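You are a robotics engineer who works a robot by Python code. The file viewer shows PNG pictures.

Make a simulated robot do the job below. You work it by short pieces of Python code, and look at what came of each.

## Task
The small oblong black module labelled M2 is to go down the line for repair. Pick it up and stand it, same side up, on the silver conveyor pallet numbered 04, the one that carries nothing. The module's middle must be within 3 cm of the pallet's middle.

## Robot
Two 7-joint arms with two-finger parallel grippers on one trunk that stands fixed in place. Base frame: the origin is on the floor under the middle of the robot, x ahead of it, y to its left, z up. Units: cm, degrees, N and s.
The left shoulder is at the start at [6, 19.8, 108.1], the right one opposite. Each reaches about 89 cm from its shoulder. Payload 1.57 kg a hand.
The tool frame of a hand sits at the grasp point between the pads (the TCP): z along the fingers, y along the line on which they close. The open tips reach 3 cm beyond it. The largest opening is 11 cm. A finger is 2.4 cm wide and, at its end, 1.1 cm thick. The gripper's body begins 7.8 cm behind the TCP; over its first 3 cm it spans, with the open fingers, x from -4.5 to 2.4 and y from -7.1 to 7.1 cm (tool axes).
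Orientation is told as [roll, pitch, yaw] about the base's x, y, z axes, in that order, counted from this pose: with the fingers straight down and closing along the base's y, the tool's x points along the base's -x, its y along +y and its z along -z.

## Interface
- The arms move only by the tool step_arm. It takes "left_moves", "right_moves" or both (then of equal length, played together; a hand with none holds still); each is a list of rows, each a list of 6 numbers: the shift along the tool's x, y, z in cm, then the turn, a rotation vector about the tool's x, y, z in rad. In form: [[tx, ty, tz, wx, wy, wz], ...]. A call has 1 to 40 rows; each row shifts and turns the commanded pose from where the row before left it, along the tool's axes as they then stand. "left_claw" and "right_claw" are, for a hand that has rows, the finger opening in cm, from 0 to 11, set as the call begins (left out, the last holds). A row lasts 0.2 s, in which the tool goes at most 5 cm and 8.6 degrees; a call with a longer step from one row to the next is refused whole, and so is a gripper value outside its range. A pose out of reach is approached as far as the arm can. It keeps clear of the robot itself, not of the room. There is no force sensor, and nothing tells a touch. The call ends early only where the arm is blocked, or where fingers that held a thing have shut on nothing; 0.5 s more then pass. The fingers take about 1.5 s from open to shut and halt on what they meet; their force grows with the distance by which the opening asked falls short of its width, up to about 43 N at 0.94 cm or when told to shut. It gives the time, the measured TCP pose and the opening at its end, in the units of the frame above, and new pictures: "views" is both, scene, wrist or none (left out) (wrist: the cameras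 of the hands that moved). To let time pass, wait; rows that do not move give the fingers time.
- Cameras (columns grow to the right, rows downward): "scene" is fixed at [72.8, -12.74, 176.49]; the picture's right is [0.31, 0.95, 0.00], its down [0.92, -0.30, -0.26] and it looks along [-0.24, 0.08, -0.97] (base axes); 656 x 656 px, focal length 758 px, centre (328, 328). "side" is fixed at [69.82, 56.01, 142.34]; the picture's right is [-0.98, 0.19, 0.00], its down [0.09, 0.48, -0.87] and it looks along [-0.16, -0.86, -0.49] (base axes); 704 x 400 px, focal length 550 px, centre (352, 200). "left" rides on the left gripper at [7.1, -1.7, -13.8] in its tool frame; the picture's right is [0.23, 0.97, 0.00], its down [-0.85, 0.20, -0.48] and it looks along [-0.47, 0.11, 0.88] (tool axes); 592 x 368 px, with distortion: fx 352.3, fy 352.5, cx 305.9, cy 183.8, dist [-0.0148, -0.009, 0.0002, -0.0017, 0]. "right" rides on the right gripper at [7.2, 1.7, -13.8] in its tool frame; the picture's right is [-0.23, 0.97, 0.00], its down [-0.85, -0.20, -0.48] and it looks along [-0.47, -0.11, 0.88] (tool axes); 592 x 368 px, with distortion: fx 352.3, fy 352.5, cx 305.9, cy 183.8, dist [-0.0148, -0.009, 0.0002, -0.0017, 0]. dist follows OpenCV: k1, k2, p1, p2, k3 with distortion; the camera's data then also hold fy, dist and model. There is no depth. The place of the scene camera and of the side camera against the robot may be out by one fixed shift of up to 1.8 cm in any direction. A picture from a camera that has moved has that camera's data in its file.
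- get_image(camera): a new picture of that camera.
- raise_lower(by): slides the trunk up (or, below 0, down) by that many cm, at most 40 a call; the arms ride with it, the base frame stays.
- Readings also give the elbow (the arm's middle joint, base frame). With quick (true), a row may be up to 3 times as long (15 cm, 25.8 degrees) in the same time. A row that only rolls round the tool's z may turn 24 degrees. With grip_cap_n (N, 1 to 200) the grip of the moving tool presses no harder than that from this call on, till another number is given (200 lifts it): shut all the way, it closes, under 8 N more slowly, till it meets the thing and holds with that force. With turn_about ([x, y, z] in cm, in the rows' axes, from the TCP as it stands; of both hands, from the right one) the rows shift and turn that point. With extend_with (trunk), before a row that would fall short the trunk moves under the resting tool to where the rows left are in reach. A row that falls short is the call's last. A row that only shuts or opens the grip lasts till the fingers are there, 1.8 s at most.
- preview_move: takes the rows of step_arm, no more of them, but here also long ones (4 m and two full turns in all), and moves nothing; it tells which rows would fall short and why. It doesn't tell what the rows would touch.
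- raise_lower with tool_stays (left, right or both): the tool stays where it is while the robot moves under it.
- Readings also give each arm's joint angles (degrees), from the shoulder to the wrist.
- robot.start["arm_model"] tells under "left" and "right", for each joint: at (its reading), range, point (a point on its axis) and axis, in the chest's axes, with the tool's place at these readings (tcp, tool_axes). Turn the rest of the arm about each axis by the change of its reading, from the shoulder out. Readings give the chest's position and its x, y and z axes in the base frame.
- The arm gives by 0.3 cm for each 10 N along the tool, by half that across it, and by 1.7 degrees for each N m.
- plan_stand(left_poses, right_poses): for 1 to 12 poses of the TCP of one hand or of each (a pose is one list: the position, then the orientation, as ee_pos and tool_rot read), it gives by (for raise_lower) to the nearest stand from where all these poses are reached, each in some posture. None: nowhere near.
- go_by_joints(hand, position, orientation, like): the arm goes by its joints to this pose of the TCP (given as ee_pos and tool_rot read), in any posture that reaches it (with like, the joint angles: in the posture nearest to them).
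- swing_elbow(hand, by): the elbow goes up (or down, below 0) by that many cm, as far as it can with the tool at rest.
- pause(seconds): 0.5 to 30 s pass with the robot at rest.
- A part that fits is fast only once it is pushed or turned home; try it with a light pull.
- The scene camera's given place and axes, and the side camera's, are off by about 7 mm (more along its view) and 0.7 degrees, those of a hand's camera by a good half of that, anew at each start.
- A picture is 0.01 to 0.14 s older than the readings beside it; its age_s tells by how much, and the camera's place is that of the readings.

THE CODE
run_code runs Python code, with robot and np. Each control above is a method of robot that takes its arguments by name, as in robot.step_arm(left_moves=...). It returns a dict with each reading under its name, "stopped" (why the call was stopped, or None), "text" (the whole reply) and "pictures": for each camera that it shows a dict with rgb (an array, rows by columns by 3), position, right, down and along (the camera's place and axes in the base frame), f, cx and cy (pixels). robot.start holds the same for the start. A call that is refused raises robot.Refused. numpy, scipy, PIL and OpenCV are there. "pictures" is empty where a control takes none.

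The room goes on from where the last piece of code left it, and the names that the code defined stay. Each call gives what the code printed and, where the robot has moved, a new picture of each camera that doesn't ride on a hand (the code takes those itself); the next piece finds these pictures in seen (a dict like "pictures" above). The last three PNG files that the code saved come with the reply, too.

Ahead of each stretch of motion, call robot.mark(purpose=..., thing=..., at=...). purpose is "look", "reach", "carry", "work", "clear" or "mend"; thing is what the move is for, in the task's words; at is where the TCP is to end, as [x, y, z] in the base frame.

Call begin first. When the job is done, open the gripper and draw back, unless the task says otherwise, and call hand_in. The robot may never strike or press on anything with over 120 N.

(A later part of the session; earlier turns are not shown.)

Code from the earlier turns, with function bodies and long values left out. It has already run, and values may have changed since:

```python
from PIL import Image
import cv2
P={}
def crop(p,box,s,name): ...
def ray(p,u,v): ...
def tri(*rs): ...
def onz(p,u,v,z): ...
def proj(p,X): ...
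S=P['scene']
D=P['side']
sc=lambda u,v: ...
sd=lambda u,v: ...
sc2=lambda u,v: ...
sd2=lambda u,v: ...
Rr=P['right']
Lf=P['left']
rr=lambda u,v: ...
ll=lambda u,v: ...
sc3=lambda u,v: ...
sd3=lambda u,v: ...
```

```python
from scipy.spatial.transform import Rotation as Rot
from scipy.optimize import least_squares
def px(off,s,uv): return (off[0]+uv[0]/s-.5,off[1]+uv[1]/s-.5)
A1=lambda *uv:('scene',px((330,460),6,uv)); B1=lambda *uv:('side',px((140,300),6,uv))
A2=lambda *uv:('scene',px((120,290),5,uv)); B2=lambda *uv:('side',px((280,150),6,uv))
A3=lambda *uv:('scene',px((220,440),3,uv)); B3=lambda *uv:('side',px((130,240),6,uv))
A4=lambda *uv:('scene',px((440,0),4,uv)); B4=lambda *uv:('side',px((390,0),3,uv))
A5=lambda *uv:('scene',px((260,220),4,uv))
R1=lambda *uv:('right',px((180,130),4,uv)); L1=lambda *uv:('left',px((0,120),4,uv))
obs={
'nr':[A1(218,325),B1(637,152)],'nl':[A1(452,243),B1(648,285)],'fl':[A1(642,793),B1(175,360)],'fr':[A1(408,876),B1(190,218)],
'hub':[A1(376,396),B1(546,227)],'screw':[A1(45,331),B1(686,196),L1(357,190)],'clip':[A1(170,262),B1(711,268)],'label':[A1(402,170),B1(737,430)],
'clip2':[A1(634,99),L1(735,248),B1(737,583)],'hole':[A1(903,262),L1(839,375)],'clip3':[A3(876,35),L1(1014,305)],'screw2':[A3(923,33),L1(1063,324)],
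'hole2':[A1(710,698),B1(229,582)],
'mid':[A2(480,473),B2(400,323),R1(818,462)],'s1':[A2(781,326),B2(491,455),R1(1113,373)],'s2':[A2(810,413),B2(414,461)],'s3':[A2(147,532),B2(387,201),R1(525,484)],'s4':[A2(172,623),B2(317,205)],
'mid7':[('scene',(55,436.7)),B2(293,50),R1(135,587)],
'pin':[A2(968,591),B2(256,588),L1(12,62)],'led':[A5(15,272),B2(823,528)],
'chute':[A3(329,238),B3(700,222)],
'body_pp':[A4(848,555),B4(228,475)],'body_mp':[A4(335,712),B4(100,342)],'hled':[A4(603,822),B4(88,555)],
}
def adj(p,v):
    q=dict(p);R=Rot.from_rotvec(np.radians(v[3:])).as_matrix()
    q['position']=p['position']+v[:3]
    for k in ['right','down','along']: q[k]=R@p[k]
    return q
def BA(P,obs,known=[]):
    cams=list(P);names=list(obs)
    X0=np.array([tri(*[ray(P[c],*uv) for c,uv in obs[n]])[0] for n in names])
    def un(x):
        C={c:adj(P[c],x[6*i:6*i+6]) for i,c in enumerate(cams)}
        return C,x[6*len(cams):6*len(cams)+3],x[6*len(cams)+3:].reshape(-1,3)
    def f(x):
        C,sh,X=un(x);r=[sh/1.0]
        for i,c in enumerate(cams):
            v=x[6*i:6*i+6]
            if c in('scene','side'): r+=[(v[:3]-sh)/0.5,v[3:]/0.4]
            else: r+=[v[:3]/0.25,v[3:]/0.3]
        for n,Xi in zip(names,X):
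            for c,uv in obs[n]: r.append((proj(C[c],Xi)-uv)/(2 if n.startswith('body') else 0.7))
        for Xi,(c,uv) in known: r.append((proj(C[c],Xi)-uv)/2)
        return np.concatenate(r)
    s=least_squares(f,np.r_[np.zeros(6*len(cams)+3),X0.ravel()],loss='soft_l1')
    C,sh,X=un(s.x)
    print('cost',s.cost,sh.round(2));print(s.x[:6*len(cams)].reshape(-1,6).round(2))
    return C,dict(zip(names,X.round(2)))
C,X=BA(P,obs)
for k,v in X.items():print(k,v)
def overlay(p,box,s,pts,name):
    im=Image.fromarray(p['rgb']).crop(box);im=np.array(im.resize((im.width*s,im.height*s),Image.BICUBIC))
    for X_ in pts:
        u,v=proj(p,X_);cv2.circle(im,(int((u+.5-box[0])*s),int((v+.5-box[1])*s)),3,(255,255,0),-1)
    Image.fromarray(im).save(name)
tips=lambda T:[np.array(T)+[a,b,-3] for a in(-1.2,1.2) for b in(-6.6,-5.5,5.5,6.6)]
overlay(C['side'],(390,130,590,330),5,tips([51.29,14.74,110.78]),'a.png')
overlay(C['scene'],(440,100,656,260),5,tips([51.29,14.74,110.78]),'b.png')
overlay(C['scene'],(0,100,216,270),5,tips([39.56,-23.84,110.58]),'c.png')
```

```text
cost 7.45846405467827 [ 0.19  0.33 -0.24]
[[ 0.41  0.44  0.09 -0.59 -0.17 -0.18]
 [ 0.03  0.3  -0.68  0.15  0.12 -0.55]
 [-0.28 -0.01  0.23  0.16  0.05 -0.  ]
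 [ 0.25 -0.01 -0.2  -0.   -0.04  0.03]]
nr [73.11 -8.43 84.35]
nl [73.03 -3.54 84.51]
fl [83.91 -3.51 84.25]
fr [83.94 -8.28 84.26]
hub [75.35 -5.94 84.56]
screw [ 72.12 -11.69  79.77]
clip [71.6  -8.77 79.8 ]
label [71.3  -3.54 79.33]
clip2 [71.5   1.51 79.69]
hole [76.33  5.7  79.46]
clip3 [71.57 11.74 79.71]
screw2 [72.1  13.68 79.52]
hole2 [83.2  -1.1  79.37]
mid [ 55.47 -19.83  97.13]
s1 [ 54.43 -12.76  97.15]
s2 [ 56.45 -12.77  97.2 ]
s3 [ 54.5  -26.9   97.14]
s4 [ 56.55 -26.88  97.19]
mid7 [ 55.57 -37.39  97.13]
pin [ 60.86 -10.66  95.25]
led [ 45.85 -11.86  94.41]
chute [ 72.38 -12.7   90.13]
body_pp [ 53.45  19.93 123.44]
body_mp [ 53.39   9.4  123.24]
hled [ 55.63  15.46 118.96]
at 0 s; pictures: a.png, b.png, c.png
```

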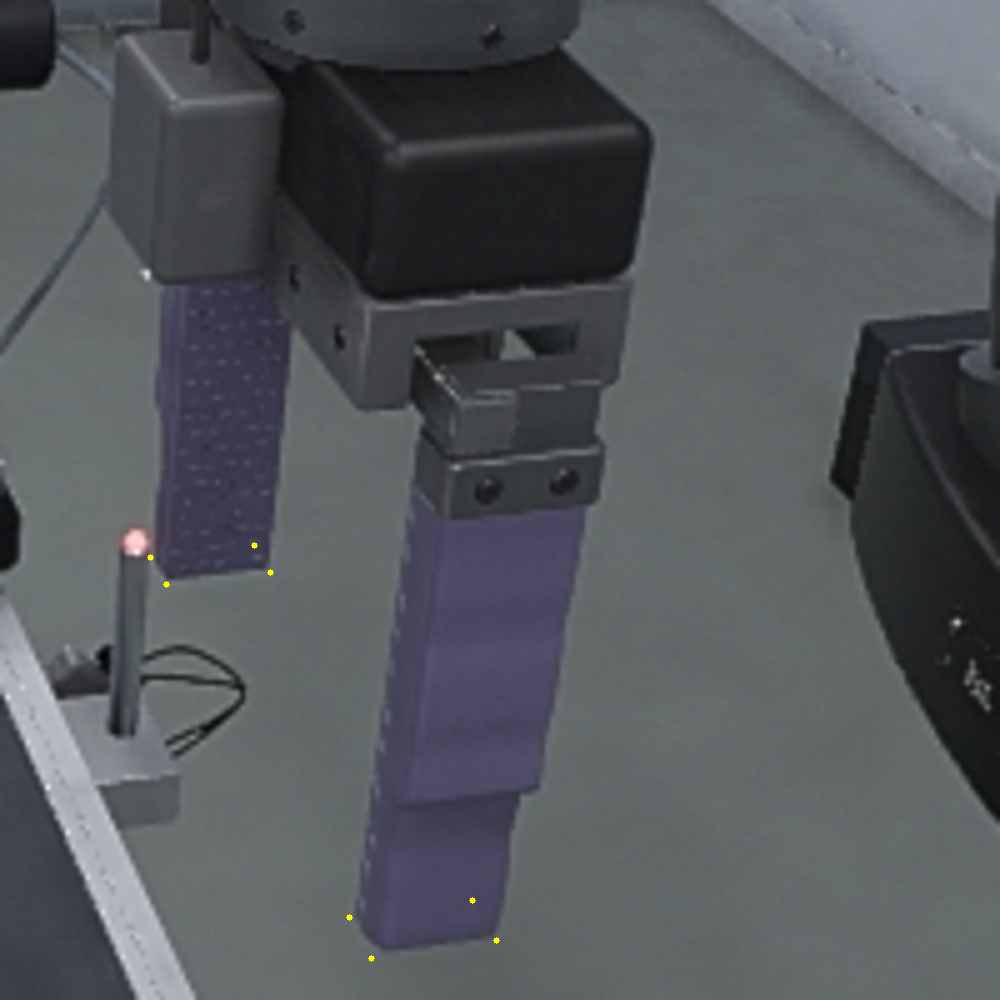

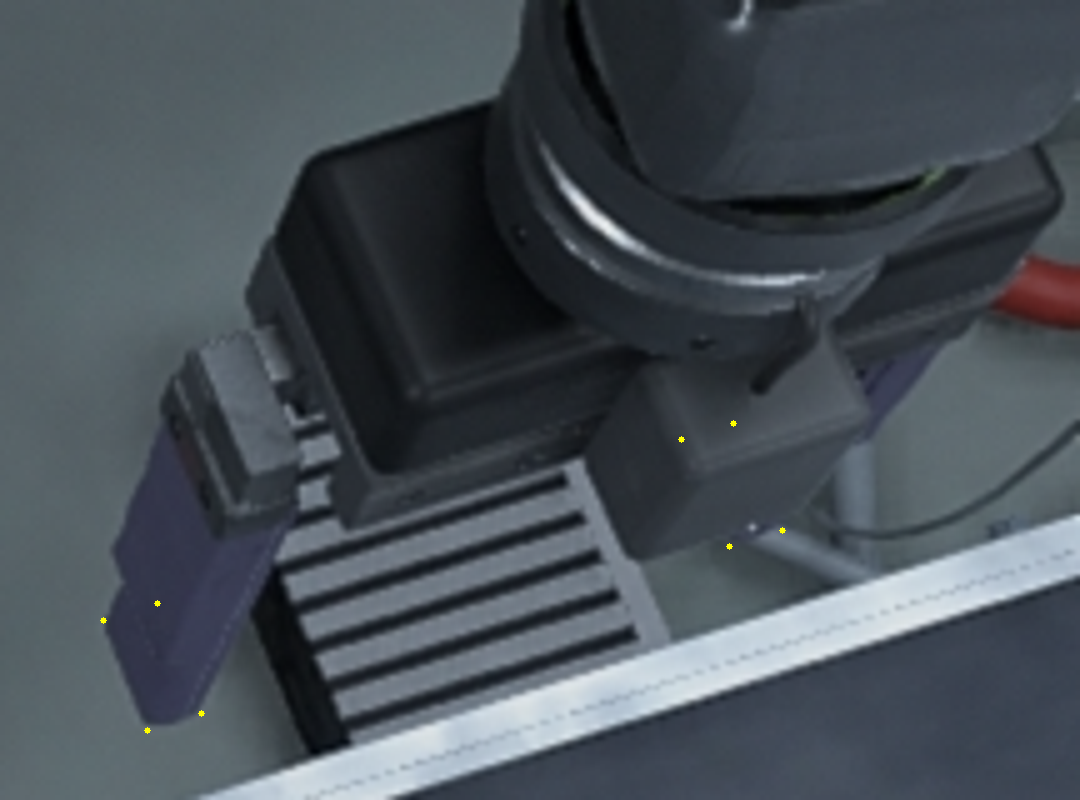

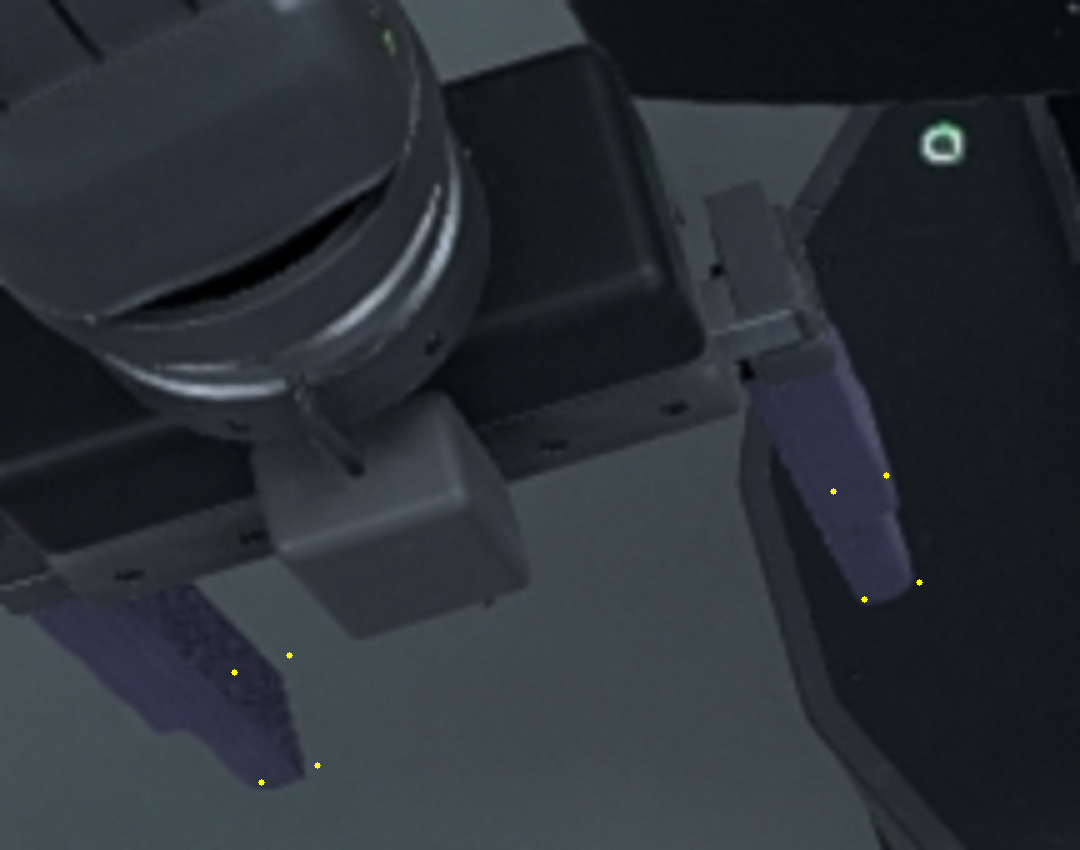

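```python
from scipy.interpolate import CubicSpline, PchipInterpolator
R0=np.diag([-1.,1,-1])
def RM(rpy): return Rot.from_euler('xyz',rpy,degrees=True).as_matrix()@R0
def path(way,n,ease=True):
    W=np.array(way,float);s=np.r_[0,np.cumsum(np.linalg.norm(np.diff(W[:,:3],axis=0),axis=1))]
    f=PchipInterpolator(s,W,axis=0)
    t=np.linspace(0,1,n+1)
    if ease: t=0.25*t+0.75*(1-np.cos(np.pi*t))/2
    return f(t*s[-1])
def rows(Q):
    out=[]
    for a,b in zip(Q[:-1],Q[1:]):
        Ra,Rb=RM(a[3:]),RM(b[3:])
        out.append([float(x) for x in np.r_[Ra.T@(b[:3]-a[:3]),Rot.from_matrix(Ra.T@Rb).as_rotvec()]])
    return out
cur=[39.56,-23.84,110.58,0,0,0]
pre=[76.0,-5.95,90.0,0,-30,0]
Q1=path([cur,[56,-14.5,108.5,0,-16,0],[69,-7,102,0,-28,0],[74.2,-5.95,95,0,-30,0],pre],18)
print(Q1.round(1)); print(np.linalg.norm(np.array(rows(Q1))[:,:3],axis=1).max())
g=[77.8,-5.95,83.7,0,-30,0]
Q2=path([pre,g],5)
Q3=path([g,[77.3,-5.95,90,0,-30,0],[73,-6.5,102,0,-30,0],[63,-14,105.8,0,-30,0],[54.8,-19.8,104,0,-30,0]],16)
print(robot.preview_move(right_moves=rows(Q1)+rows(Q2)+rows(Q3))['text'])
# conveyor far rail edge
for z in (93.5,94,94.5): print(z,onz(C['scene'],*A5(400,688)[1],z),onz(C['side'],*B2(320,890)[1],z))
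```

```text
[[ 39.6 -23.8 110.6   0.    0.    0. ]
 [ 40.4 -23.3 110.6   0.   -0.9   0. ]
 [ 41.8 -22.6 110.5   0.   -2.2   0. ]
 [ 43.6 -21.5 110.4   0.   -4.    0. ]
 [ 45.9 -20.3 110.2   0.   -6.2   0. ]
 [ 48.4 -18.8 109.9   0.   -8.7   0. ]
 [ 51.3 -17.2 109.4   0.  -11.5   0. ]
 [ 54.3 -15.5 108.8   0.  -14.4   0. ]
 [ 57.5 -13.6 108.1   0.  -17.5   0. ]
 [ 60.8 -11.5 107.    0.  -20.8   0. ]
 [ 64.   -9.4 105.4   0.  -24.1   0. ]
 [ 66.9  -7.8 103.6   0.  -26.7   0. ]
 [ 69.5  -6.9 101.6   0.  -28.2   0. ]
 [ 71.6  -6.3  99.1   0.  -29.3   0. ]
 [ 73.4  -6.   96.6   0.  -29.9   0. ]
 [ 74.5  -6.   94.3   0.  -30.    0. ]
 [ 75.3  -6.   92.4   0.  -30.    0. ]
 [ 75.7  -6.   91.    0.  -30.    0. ]
 [ 76.   -6.   90.    0.  -30.    0. ]]
4.131384021010074
every row is in reach
93.5 [60.47 -5.23 93.5 ] [60.87 -1.18 93.5 ]
94 [60.54 -5.27 94.  ] [60.96 -0.58 94.  ]
94.5 [60.62 -5.32 94.5 ] [6.105e+01 2.000e-02 9.450e+01]
at 0 s; pictures: scene, side
```

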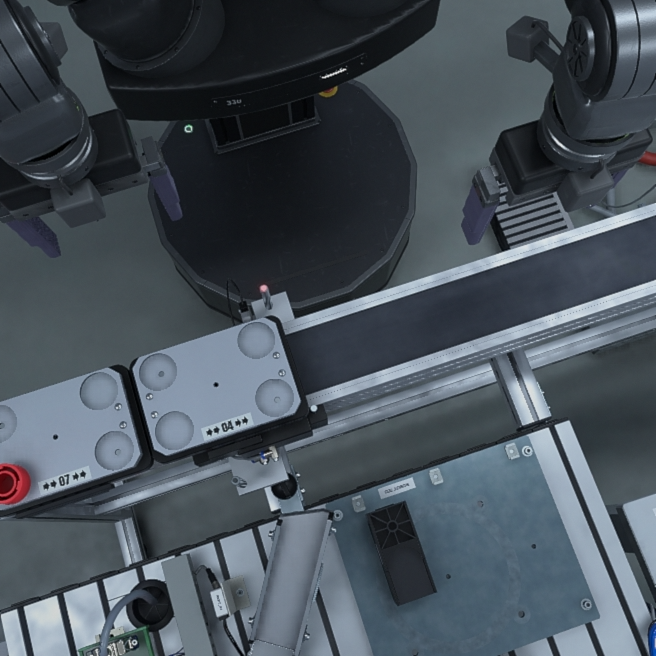

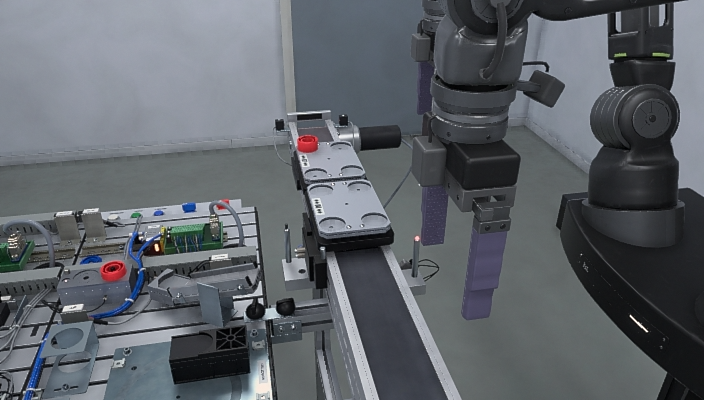

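```python
cube=lambda p,a,d0,d1:[p['position']+i*a*p['right']+j*a*p['down']-d*p['along'] for i in(-1,1) for j in(-1,1) for d in(d0,d1)]
cb=cube(Lf,1.2,1.2,3.5)
overlay(C['side'],(490,40,590,140),8,cb,'a.png')
overlay(C['scene'],(480,0,580,100),8,cb,'b.png')
cbr=(np.array(cube(Rr,1.2,1.2,3.5))-cur[:3])@R0
for pit in(-26,-28,-29,-30,-32):
    w=cbr@RM([0,pit,0]).T
    ok=[]
    for x in (77.5,78,78.5,79,79.5,80):
        gg=[x,-5.95,83.7,0,pit,0];pp=[x-.7,-5.95,90,0,pit,0]
        Q=path([cur,[56,-14.5,108.5,0,-16,0],[69,-7,102,0,pit+2,0],pp,gg],24)
        if 'every row' in robot.preview_move(right_moves=rows(Q))['text']: ok.append(x)
    print(pit,w[w[:,0].argmin()].round(2),w[w[:,2].argmin()].round(2),ok)
```

```text
-26 [-16.21   0.97  10.38] [-14.36   0.72   9.03] [77.5, 78, 78.5, 79, 79.5, 80]
-28 [-16.56   0.97   9.8 ] [-14.67   0.72   8.52] [77.5, 78, 78.5, 79, 79.5, 80]
-29 [-16.73   0.97   9.51] [-14.81   0.72   8.27] [77.5, 78, 78.5, 79, 79.5, 80]
-30 [-16.89   0.97   9.22] [-14.95   0.72   8.01] [77.5, 78, 78.5, 79, 79.5, 80]
-32 [-17.2    0.97   8.62] [-15.22   0.72   7.48] [77.5, 78, 78.5, 79, 79.5, 80]
at 0 s; pictures: scene, side, a.png, b.png
```

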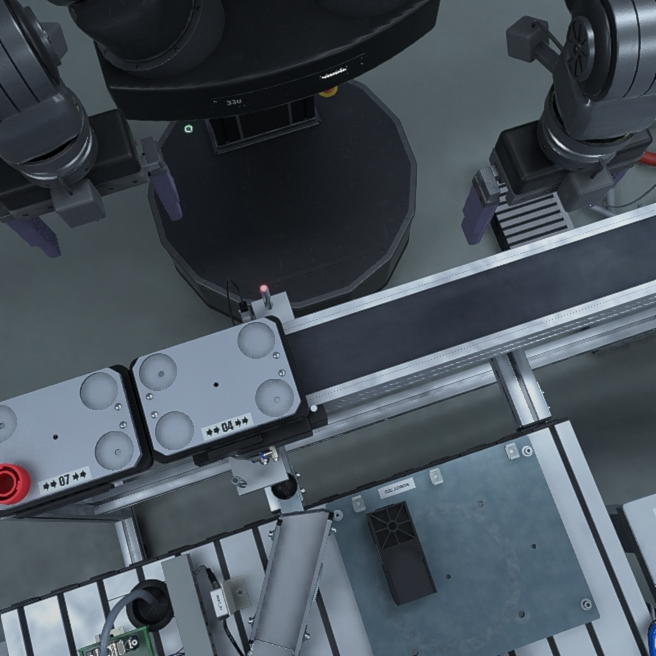

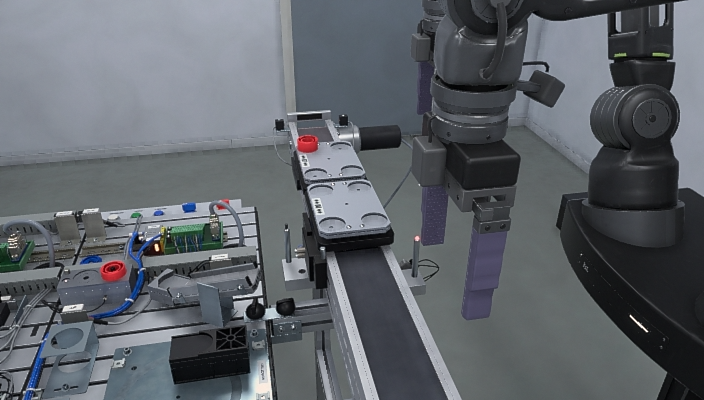

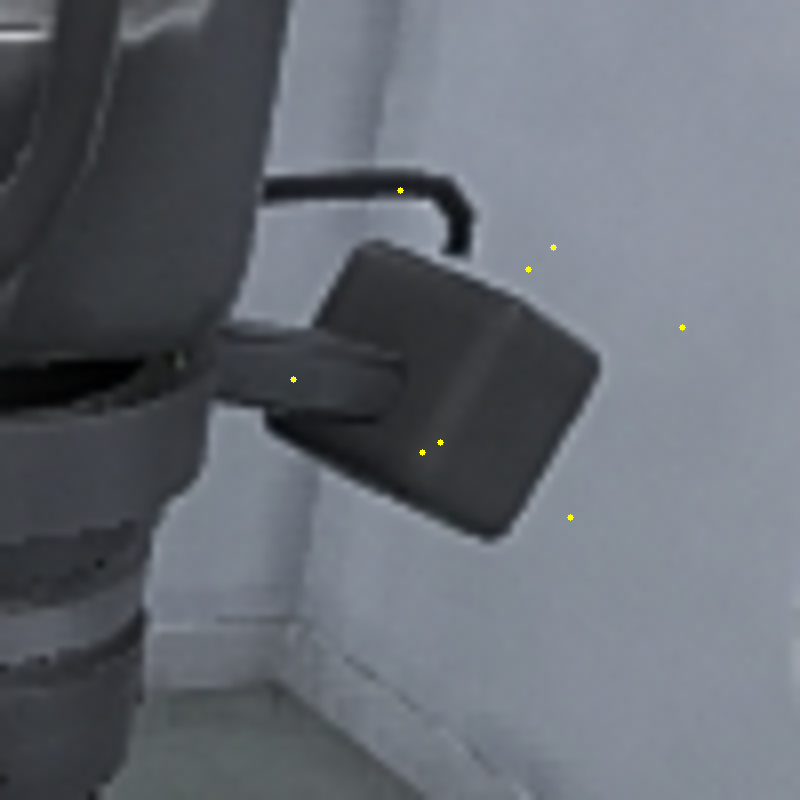

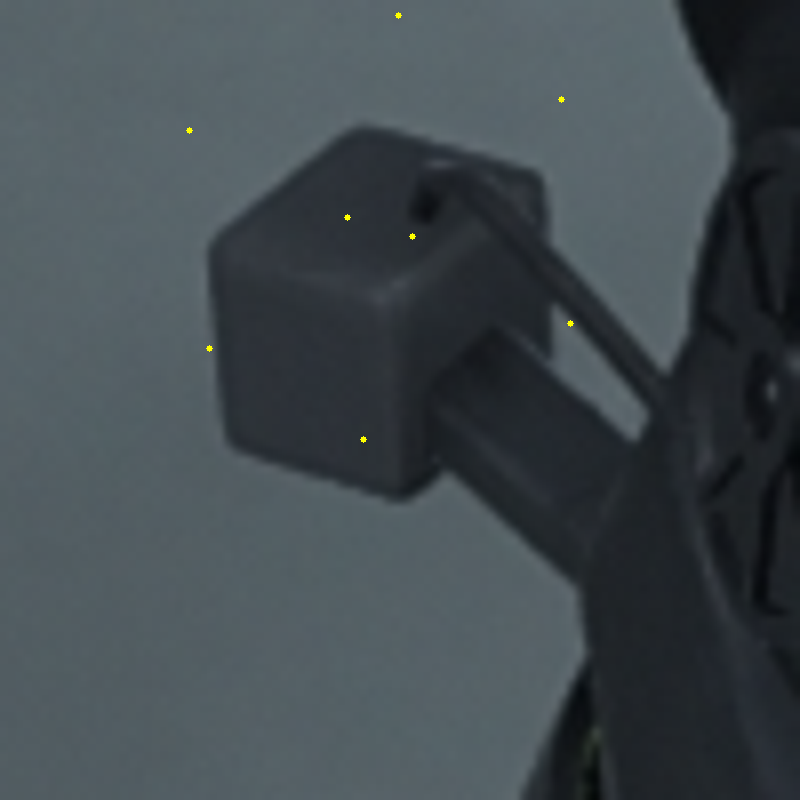

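```python
PIT=-27
pre=[76.3,-5.9,89.5,0,PIT,0]
Q1=path([cur,[56,-14.5,108.5,0,-15,0],[69,-6.8,102,0,-25.5,0],[74.2,-5.9,95,0,PIT,0],pre],18)
robot.mark(purpose='reach',thing='black module M2',at=[78.2,-5.9,83.7])
r=robot.step_arm(right_moves=rows(Q1),right_claw=7.5,views='both')
cur=pre
print(r['text'])
P1=r['pictures'];print(P1.keys())
crop(P1['right'],(0,0,592,368),2,'a.png')
crop(P1['side'],(130,180,450,400),4,'b.png')
```

```text
t: 4.8
left_ee_pos: [51.32, 14.78, 110.81]
left_tool_rot: [0.0, 0.0, 0.0]
left_finger_gap: 11.0
left_joint angles: [-47.9, 23.8, -41.0, 83.8, -4.5, 80.9, 9.8]
left_elbow: [17.61, 20.04, 136.68]
right_ee_pos: [76.16, -6.0, 89.44]
right_tool_rot: [0.1, -26.8, -0.4]
right_finger_gap: 7.52
right_joint angles: [-6.9, 64.3, 14.2, 53.7, -50.4, 48.4, 36.0]
right_elbow: [35.09, -19.13, 119.2]
right joints allow a turn about the tool's z of: [170.0, -210.0]
trunk travel left (down, up): [-52.9, 6.1]
chest position: [0.2, -0.1, 108.06]
chest axes: [[1.0, 0.0, -0.0023], [0.0, 1.0, -0.0001], [0.0023, 0.0001, 1.0]]
dict_keys(['scene', 'right'])
Traceback (most recent call last):
  File "code9", line 11, in <module>
    crop(P1['side'],(130,180,450,400),4,'b.png')
         ~~^^^^^^^^
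KeyError: 'side'
at 5 s; pictures: scene, side, a.png
```

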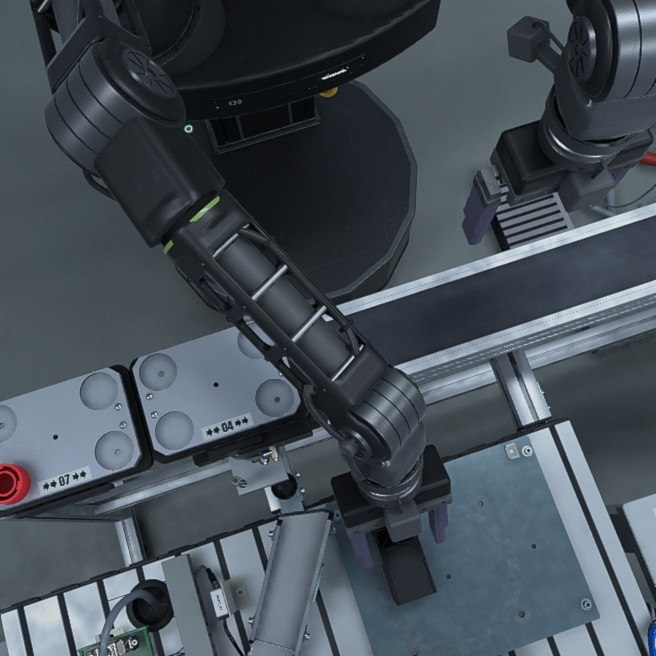

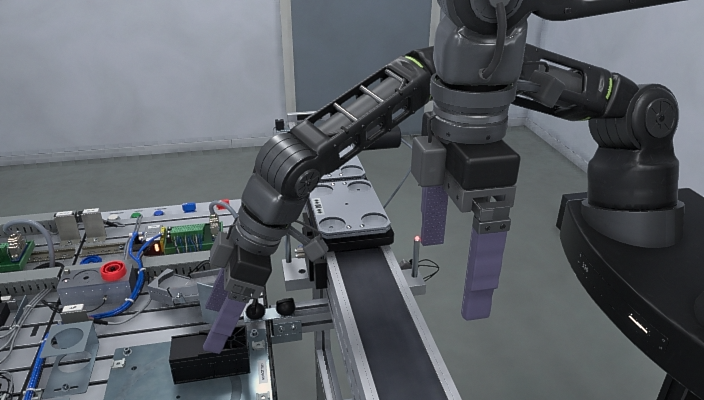

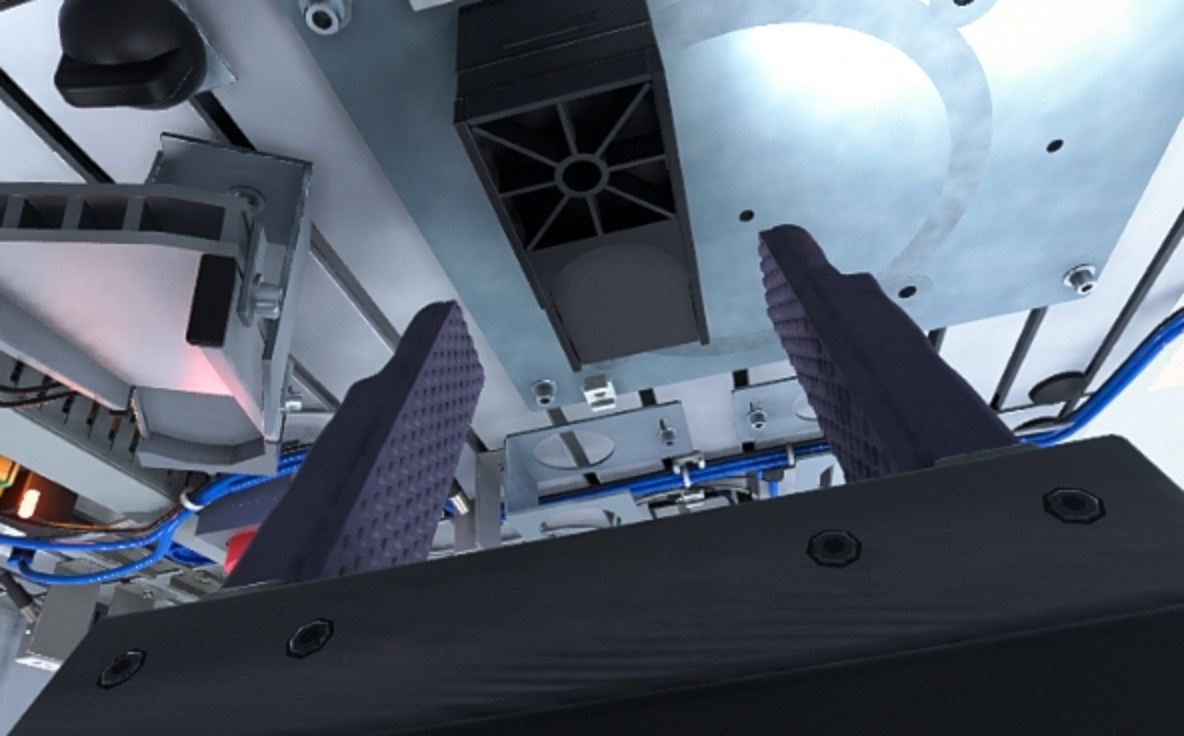

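```python
P2=dict(P);P2['r2']=P1['right']
R2=lambda *uv:('r2',px((0,0),2,uv))
obs2={k:list(v) for k,v in obs.items()}
for k,uv in dict(nr=(455,123),nl=(663,69),fl=(708,342),fr=(574,372),hub=(581,175),screw=(321,18),hole2=(746,215),chute=(222,346)).items(): obs2[k].append(R2(*uv))
obs2['hole3']=[A3(941,319),R2(1054,146)]
obs2['hole4']=[A3(905,522),R2(907,291)]
obs2['screw3']=[A3(1101,493),R2(1086,286)]
obs2['cscrew']=[A3(345,270),B3(658,285),R2(278,300)]
C2,X2=BA(P2,obs2)
for k,v in X2.items():print(k,v)
crop(seen['side'],(130,180,450,400),4,'b.png')
im=Image.fromarray((255*(P1['right']['rgb']/255.)**0.55).astype('uint8')).crop((200,0,380,200)).resize((900,1000),Image.BICUBIC);im.save('a.png')
im=Image.fromarray((255*(S['rgb']/255.)**0.55).astype('uint8')).crop((350,490,450,615)).resize((800,1000),Image.BICUBIC);im.save('c.png')
```

```text
cost 14.314023689463136 [ 0.1   0.34 -0.3 ]
[[ 0.41  0.55  0.02 -0.66 -0.1  -0.05]
 [-0.16  0.23 -0.77  0.11  0.17 -0.44]
 [-0.36  0.    0.25  0.06  0.07 -0.03]
 [ 0.21 -0.02 -0.19 -0.03 -0.03  0.04]
 [ 0.04 -0.01 -0.01  0.17 -0.08 -0.11]]
nr [72.99 -8.41 84.42]
nl [72.89 -3.52 84.56]
fl [83.76 -3.52 84.26]
fr [83.8  -8.34 84.29]
hub [75.21 -5.96 84.54]
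screw [ 71.98 -11.79  79.87]
clip [71.48 -8.79 79.84]
label [71.16 -3.56 79.37]
clip2 [71.36  1.48 79.74]
hole [76.15  5.65 79.59]
clip3 [71.4  11.67 79.84]
screw2 [71.92 13.6  79.67]
hole2 [83.04 -1.09 79.39]
mid [ 55.41 -19.85  97.16]
s1 [ 54.36 -12.79  97.19]
s2 [ 56.37 -12.79  97.23]
s3 [ 54.44 -26.92  97.17]
s4 [ 56.49 -26.89  97.23]
mid7 [ 55.53 -37.4   97.15]
pin [ 60.76 -10.69  95.3 ]
led [ 45.77 -11.91  94.45]
chute [ 72.34 -12.5   90.28]
body_pp [ 53.34  19.89 123.43]
body_mp [ 53.3    9.38 123.23]
hled [ 55.52  15.43 118.95]
hole3 [82.92 10.08 79.57]
hole4 [89.78  5.75 79.47]
screw3 [90.99 13.44 80.37]
cscrew [ 73.51 -12.5   88.22]
at 5 s; pictures: b.png, a.png, c.png
```

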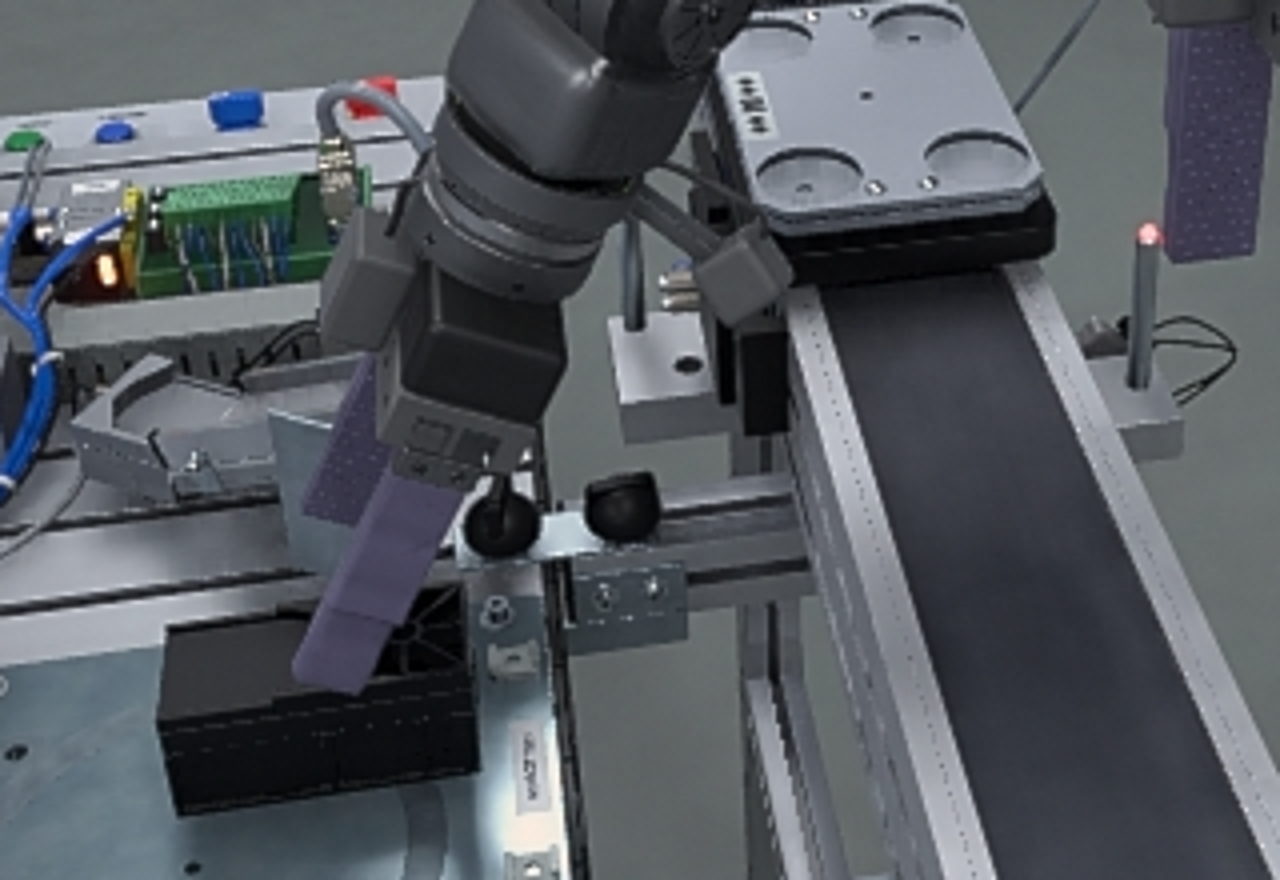

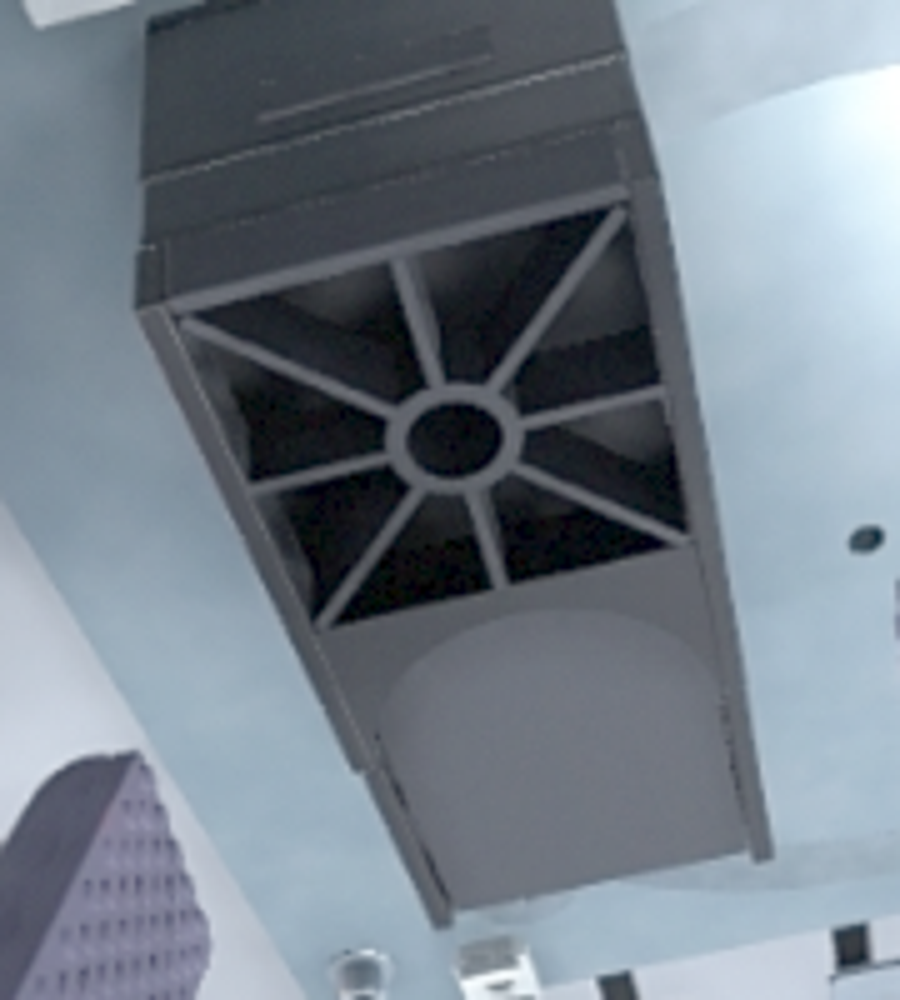

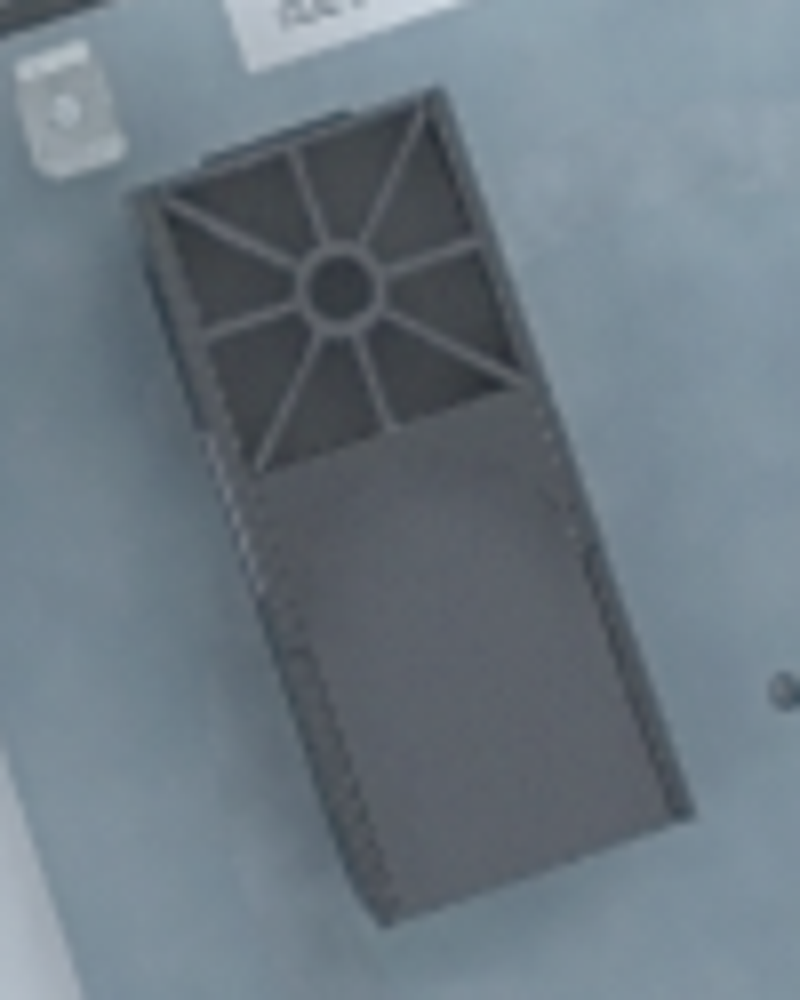

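```python
g=[78.3,-5.85,83.7,0,PIT,0]
def T(*o): return tri(*[ray(C2[c],*uv) for c,uv in o])
for n,o in dict(floor_top=[A3(336,216),R2(238,245)],floor_bot=[A3(340,218),R2(243,203)],rail=[A3(334,238),R2(222,346)],screw=[A3(348,271),R2(280,300)],brk=[A3(308,372),B3(530,292)]).items():
    x,e=T(*o);print(n,x,e,((x-g[:3])@RM(g[3:])).round(2))
```

```text
floor_top [ 71.63 -12.15  88.47] [0.07, 0.07] [ 3.78 -6.3  -7.28]
floor_bot [ 71.63 -12.13  87.37] [0.06, 0.06] [ 4.28 -6.28 -6.3 ]
rail [ 72.35 -12.51  90.28] [0.02, 0.02] [ 2.31 -6.66 -8.56]
screw [ 73.59 -12.44  88.19] [0.05, 0.05] [ 2.16 -6.59 -6.14]
brk [ 76.78 -14.98  86.84] [0.12, 0.12] [-0.07 -9.13 -3.49]
at 5 s; pictures: none, as the robot has not moved
```

```python
robot.mark(purpose='reach',thing='black module M2',at=g[:3])
r=robot.step_arm(right_moves=rows(path([cur,[77.7,-5.85,86.6,0,PIT,0],g],5)))
cur=g
print(r['stopped'],r['right_ee_pos'],r['right_tool_rot'],r['right_elbow'])
if not r['stopped'] and np.linalg.norm(np.array(r['right_ee_pos'])-g[:3])<0.5:
    G0=robot.get_image(camera='right')['pictures']['right']
    r=robot.step_arm(right_moves=[[0]*6],right_claw=0,grip_cap_n=30,views='wrist')
    print(r['text'])
    G1=r['pictures']['right'];rg=r
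    Image.fromarray(np.vstack([G0['rgb'],G1['rgb']])).resize((888,1104),Image.BICUBIC).save('a.png')
crop(robot.get_image(camera='side')['pictures']['side'],(130,180,450,400),4,'b.png')
```

```text
None [78.15, -5.74, 83.72] [0.1, -26.8, -0.4] [36.3, -17.25, 113.99]
t: 8.0
left_ee_pos: [51.32, 14.78, 110.8]
left_tool_rot: [0.0, 0.0, 0.0]
left_finger_gap: 11.0
left_joint angles: [-47.9, 23.8, -41.0, 83.9, -4.5, 80.9, 9.8]
left_elbow: [17.48, 20.38, 136.83]
right_ee_pos: [78.16, -5.77, 83.72]
right_tool_rot: [-0.1, -27.0, -0.2]
right_finger_gap: 4.87
right_joint angles: [-6.4, 74.6, 13.2, 43.4, -50.2, 46.4, 33.2]
right_elbow: [36.24, -17.2, 114.21]
right joints allow a turn about the tool's z of: [150.0, -210.0]
trunk travel left (down, up): [-52.9, 6.1]
chest position: [0.21, -0.1, 108.06]
chest axes: [[1.0, 0.0, -0.0024], [0.0, 1.0, -0.0002], [0.0024, 0.0002, 1.0]]
at 8 s; pictures: scene, side, a.png, b.png
```

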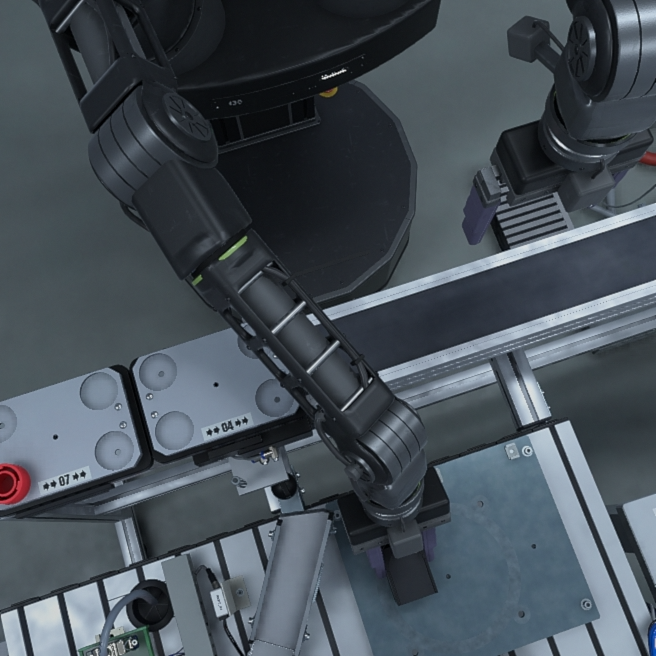

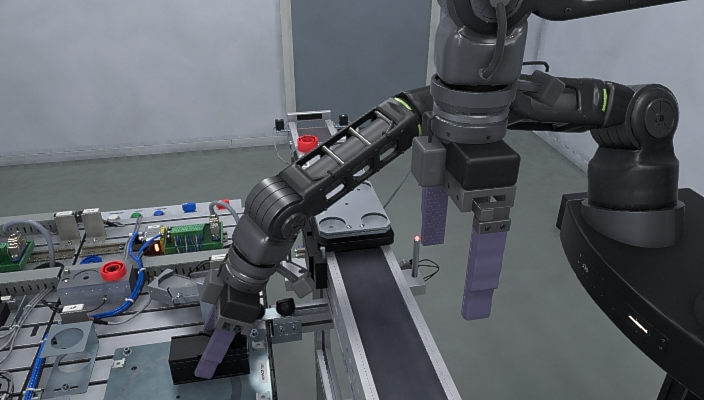

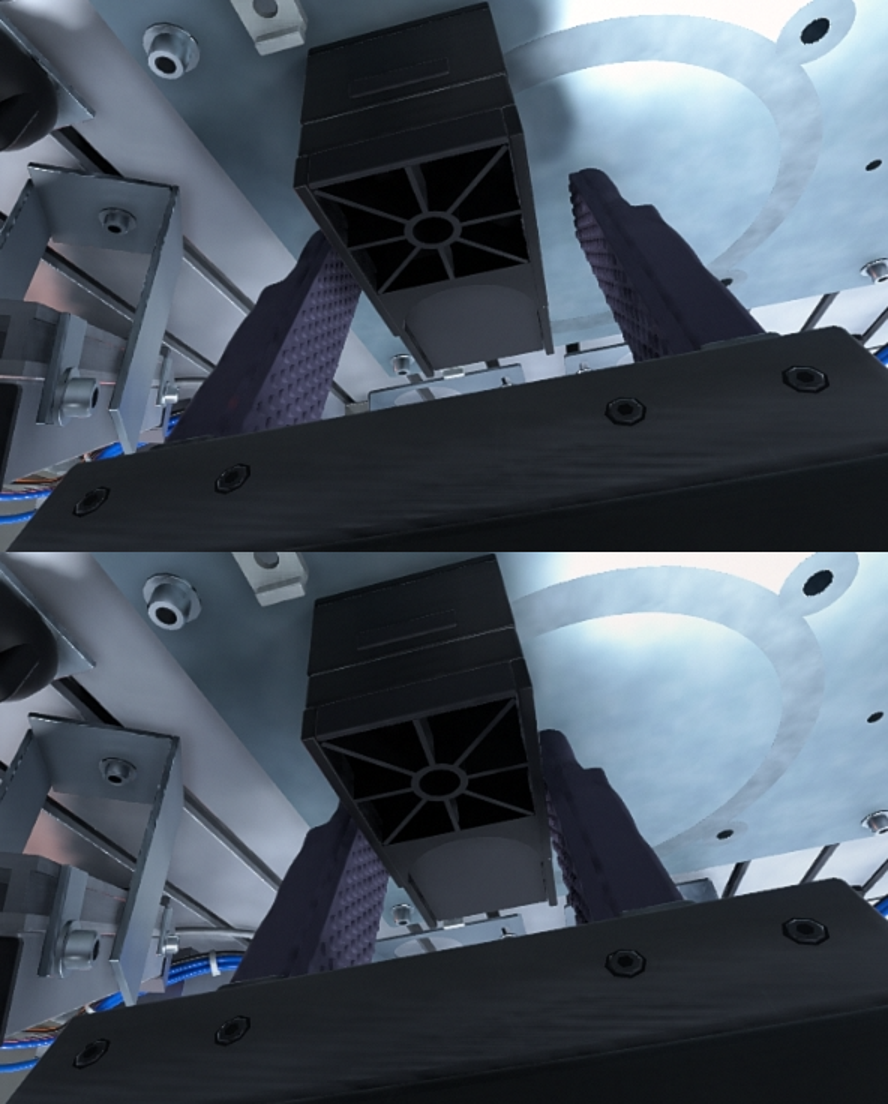

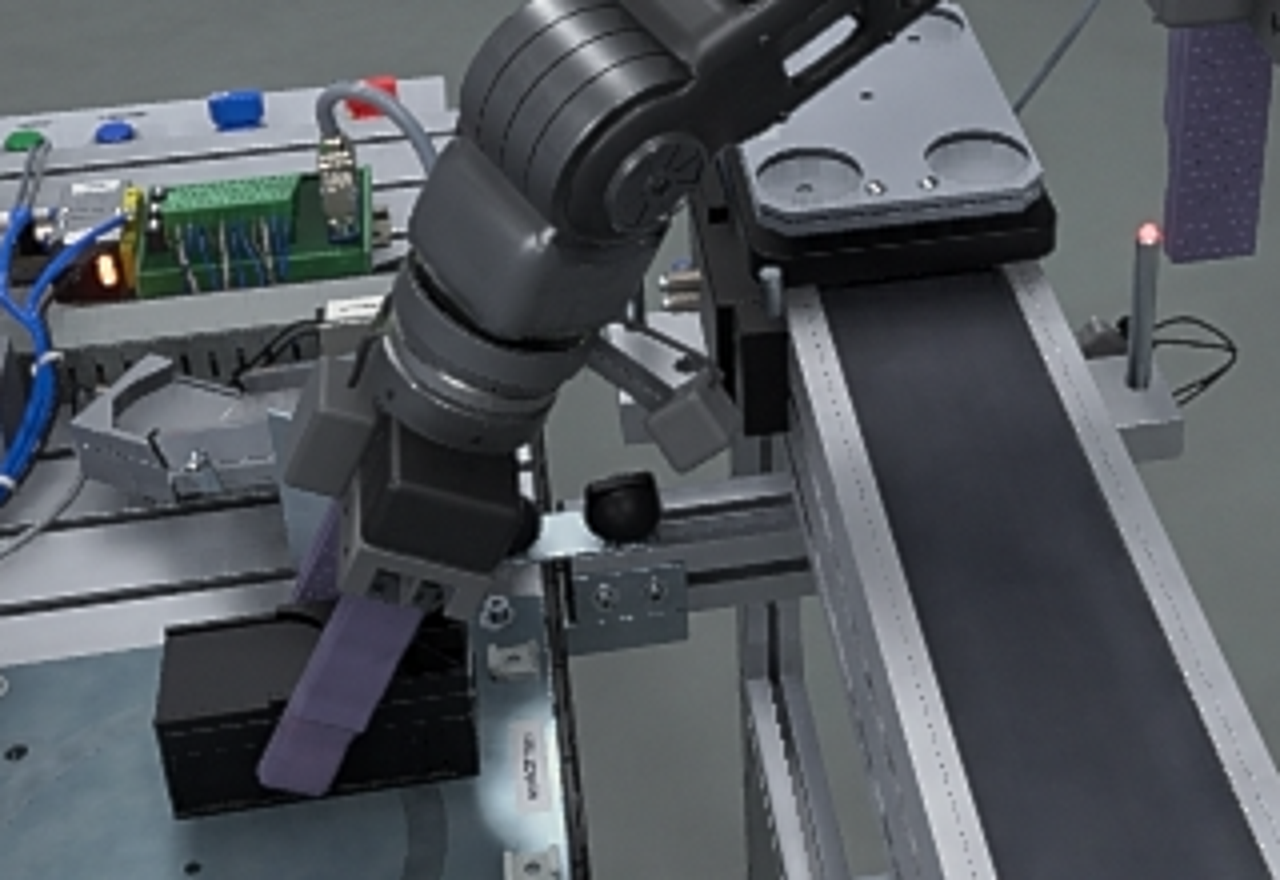

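```python
hov=[55.3,-19.85,103.3,0,PIT,0]
Q3=path([cur,[77.9,-5.8,90,0,PIT,0],[75,-5.9,99.5,0,PIT,0],[69,-9,105.6,0,PIT,0],[59.5,-17.3,106.3,0,PIT,0],hov],19)
pv=robot.preview_move(right_moves=rows(Q3))['text'];print(pv)
if 'every row' in pv:
    robot.mark(purpose='carry',thing='black module M2',at=[55.3,-19.85,101.5])
    r=robot.step_arm(right_moves=rows(Q3),views='both');cur=hov
    print(r['text'])
    H=dict(r['pictures']);H['side']=robot.get_image(camera='side')['pictures']['side'];rh=r
    crop(H['right'],(0,0,592,368),2,'a.png')
    crop(H['side'],(280,130,440,280),6,'b.png')
    crop(H['scene'],(120,290,340,490),5,'c.png')
```

```text
every row is in reach
t: 10.1
left_ee_pos: [51.33, 14.78, 110.8]
left_tool_rot: [0.0, 0.0, 0.0]
left_finger_gap: 11.0
left_joint angles: [-47.9, 23.8, -41.0, 83.8, -4.5, 80.9, 9.8]
left_elbow: [17.48, 20.38, 136.83]
right_ee_pos: [76.0, -5.76, 96.79]
right_tool_rot: [-0.2, -26.6, -0.2]
right_finger_gap: 2.13
right_joint angles: [-9.7, 60.1, 14.7, 49.4, -46.2, 56.4, 31.6]
right_elbow: [34.03, -18.97, 121.35]
right joints allow a turn about the tool's z of: [150.0, -210.0]
trunk travel left (down, up): [-52.9, 6.1]
chest position: [0.2, -0.1, 108.06]
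chest axes: [[1.0, 0.0, -0.0023], [0.0, 1.0, -0.0001], [0.0023, 0.0001, 1.0]]
stopped in row 7 (right hand): the held thing left the tool; the commanded pose is now the measured one
at 11 s; pictures: scene, side, a.png, b.png, c.png
```

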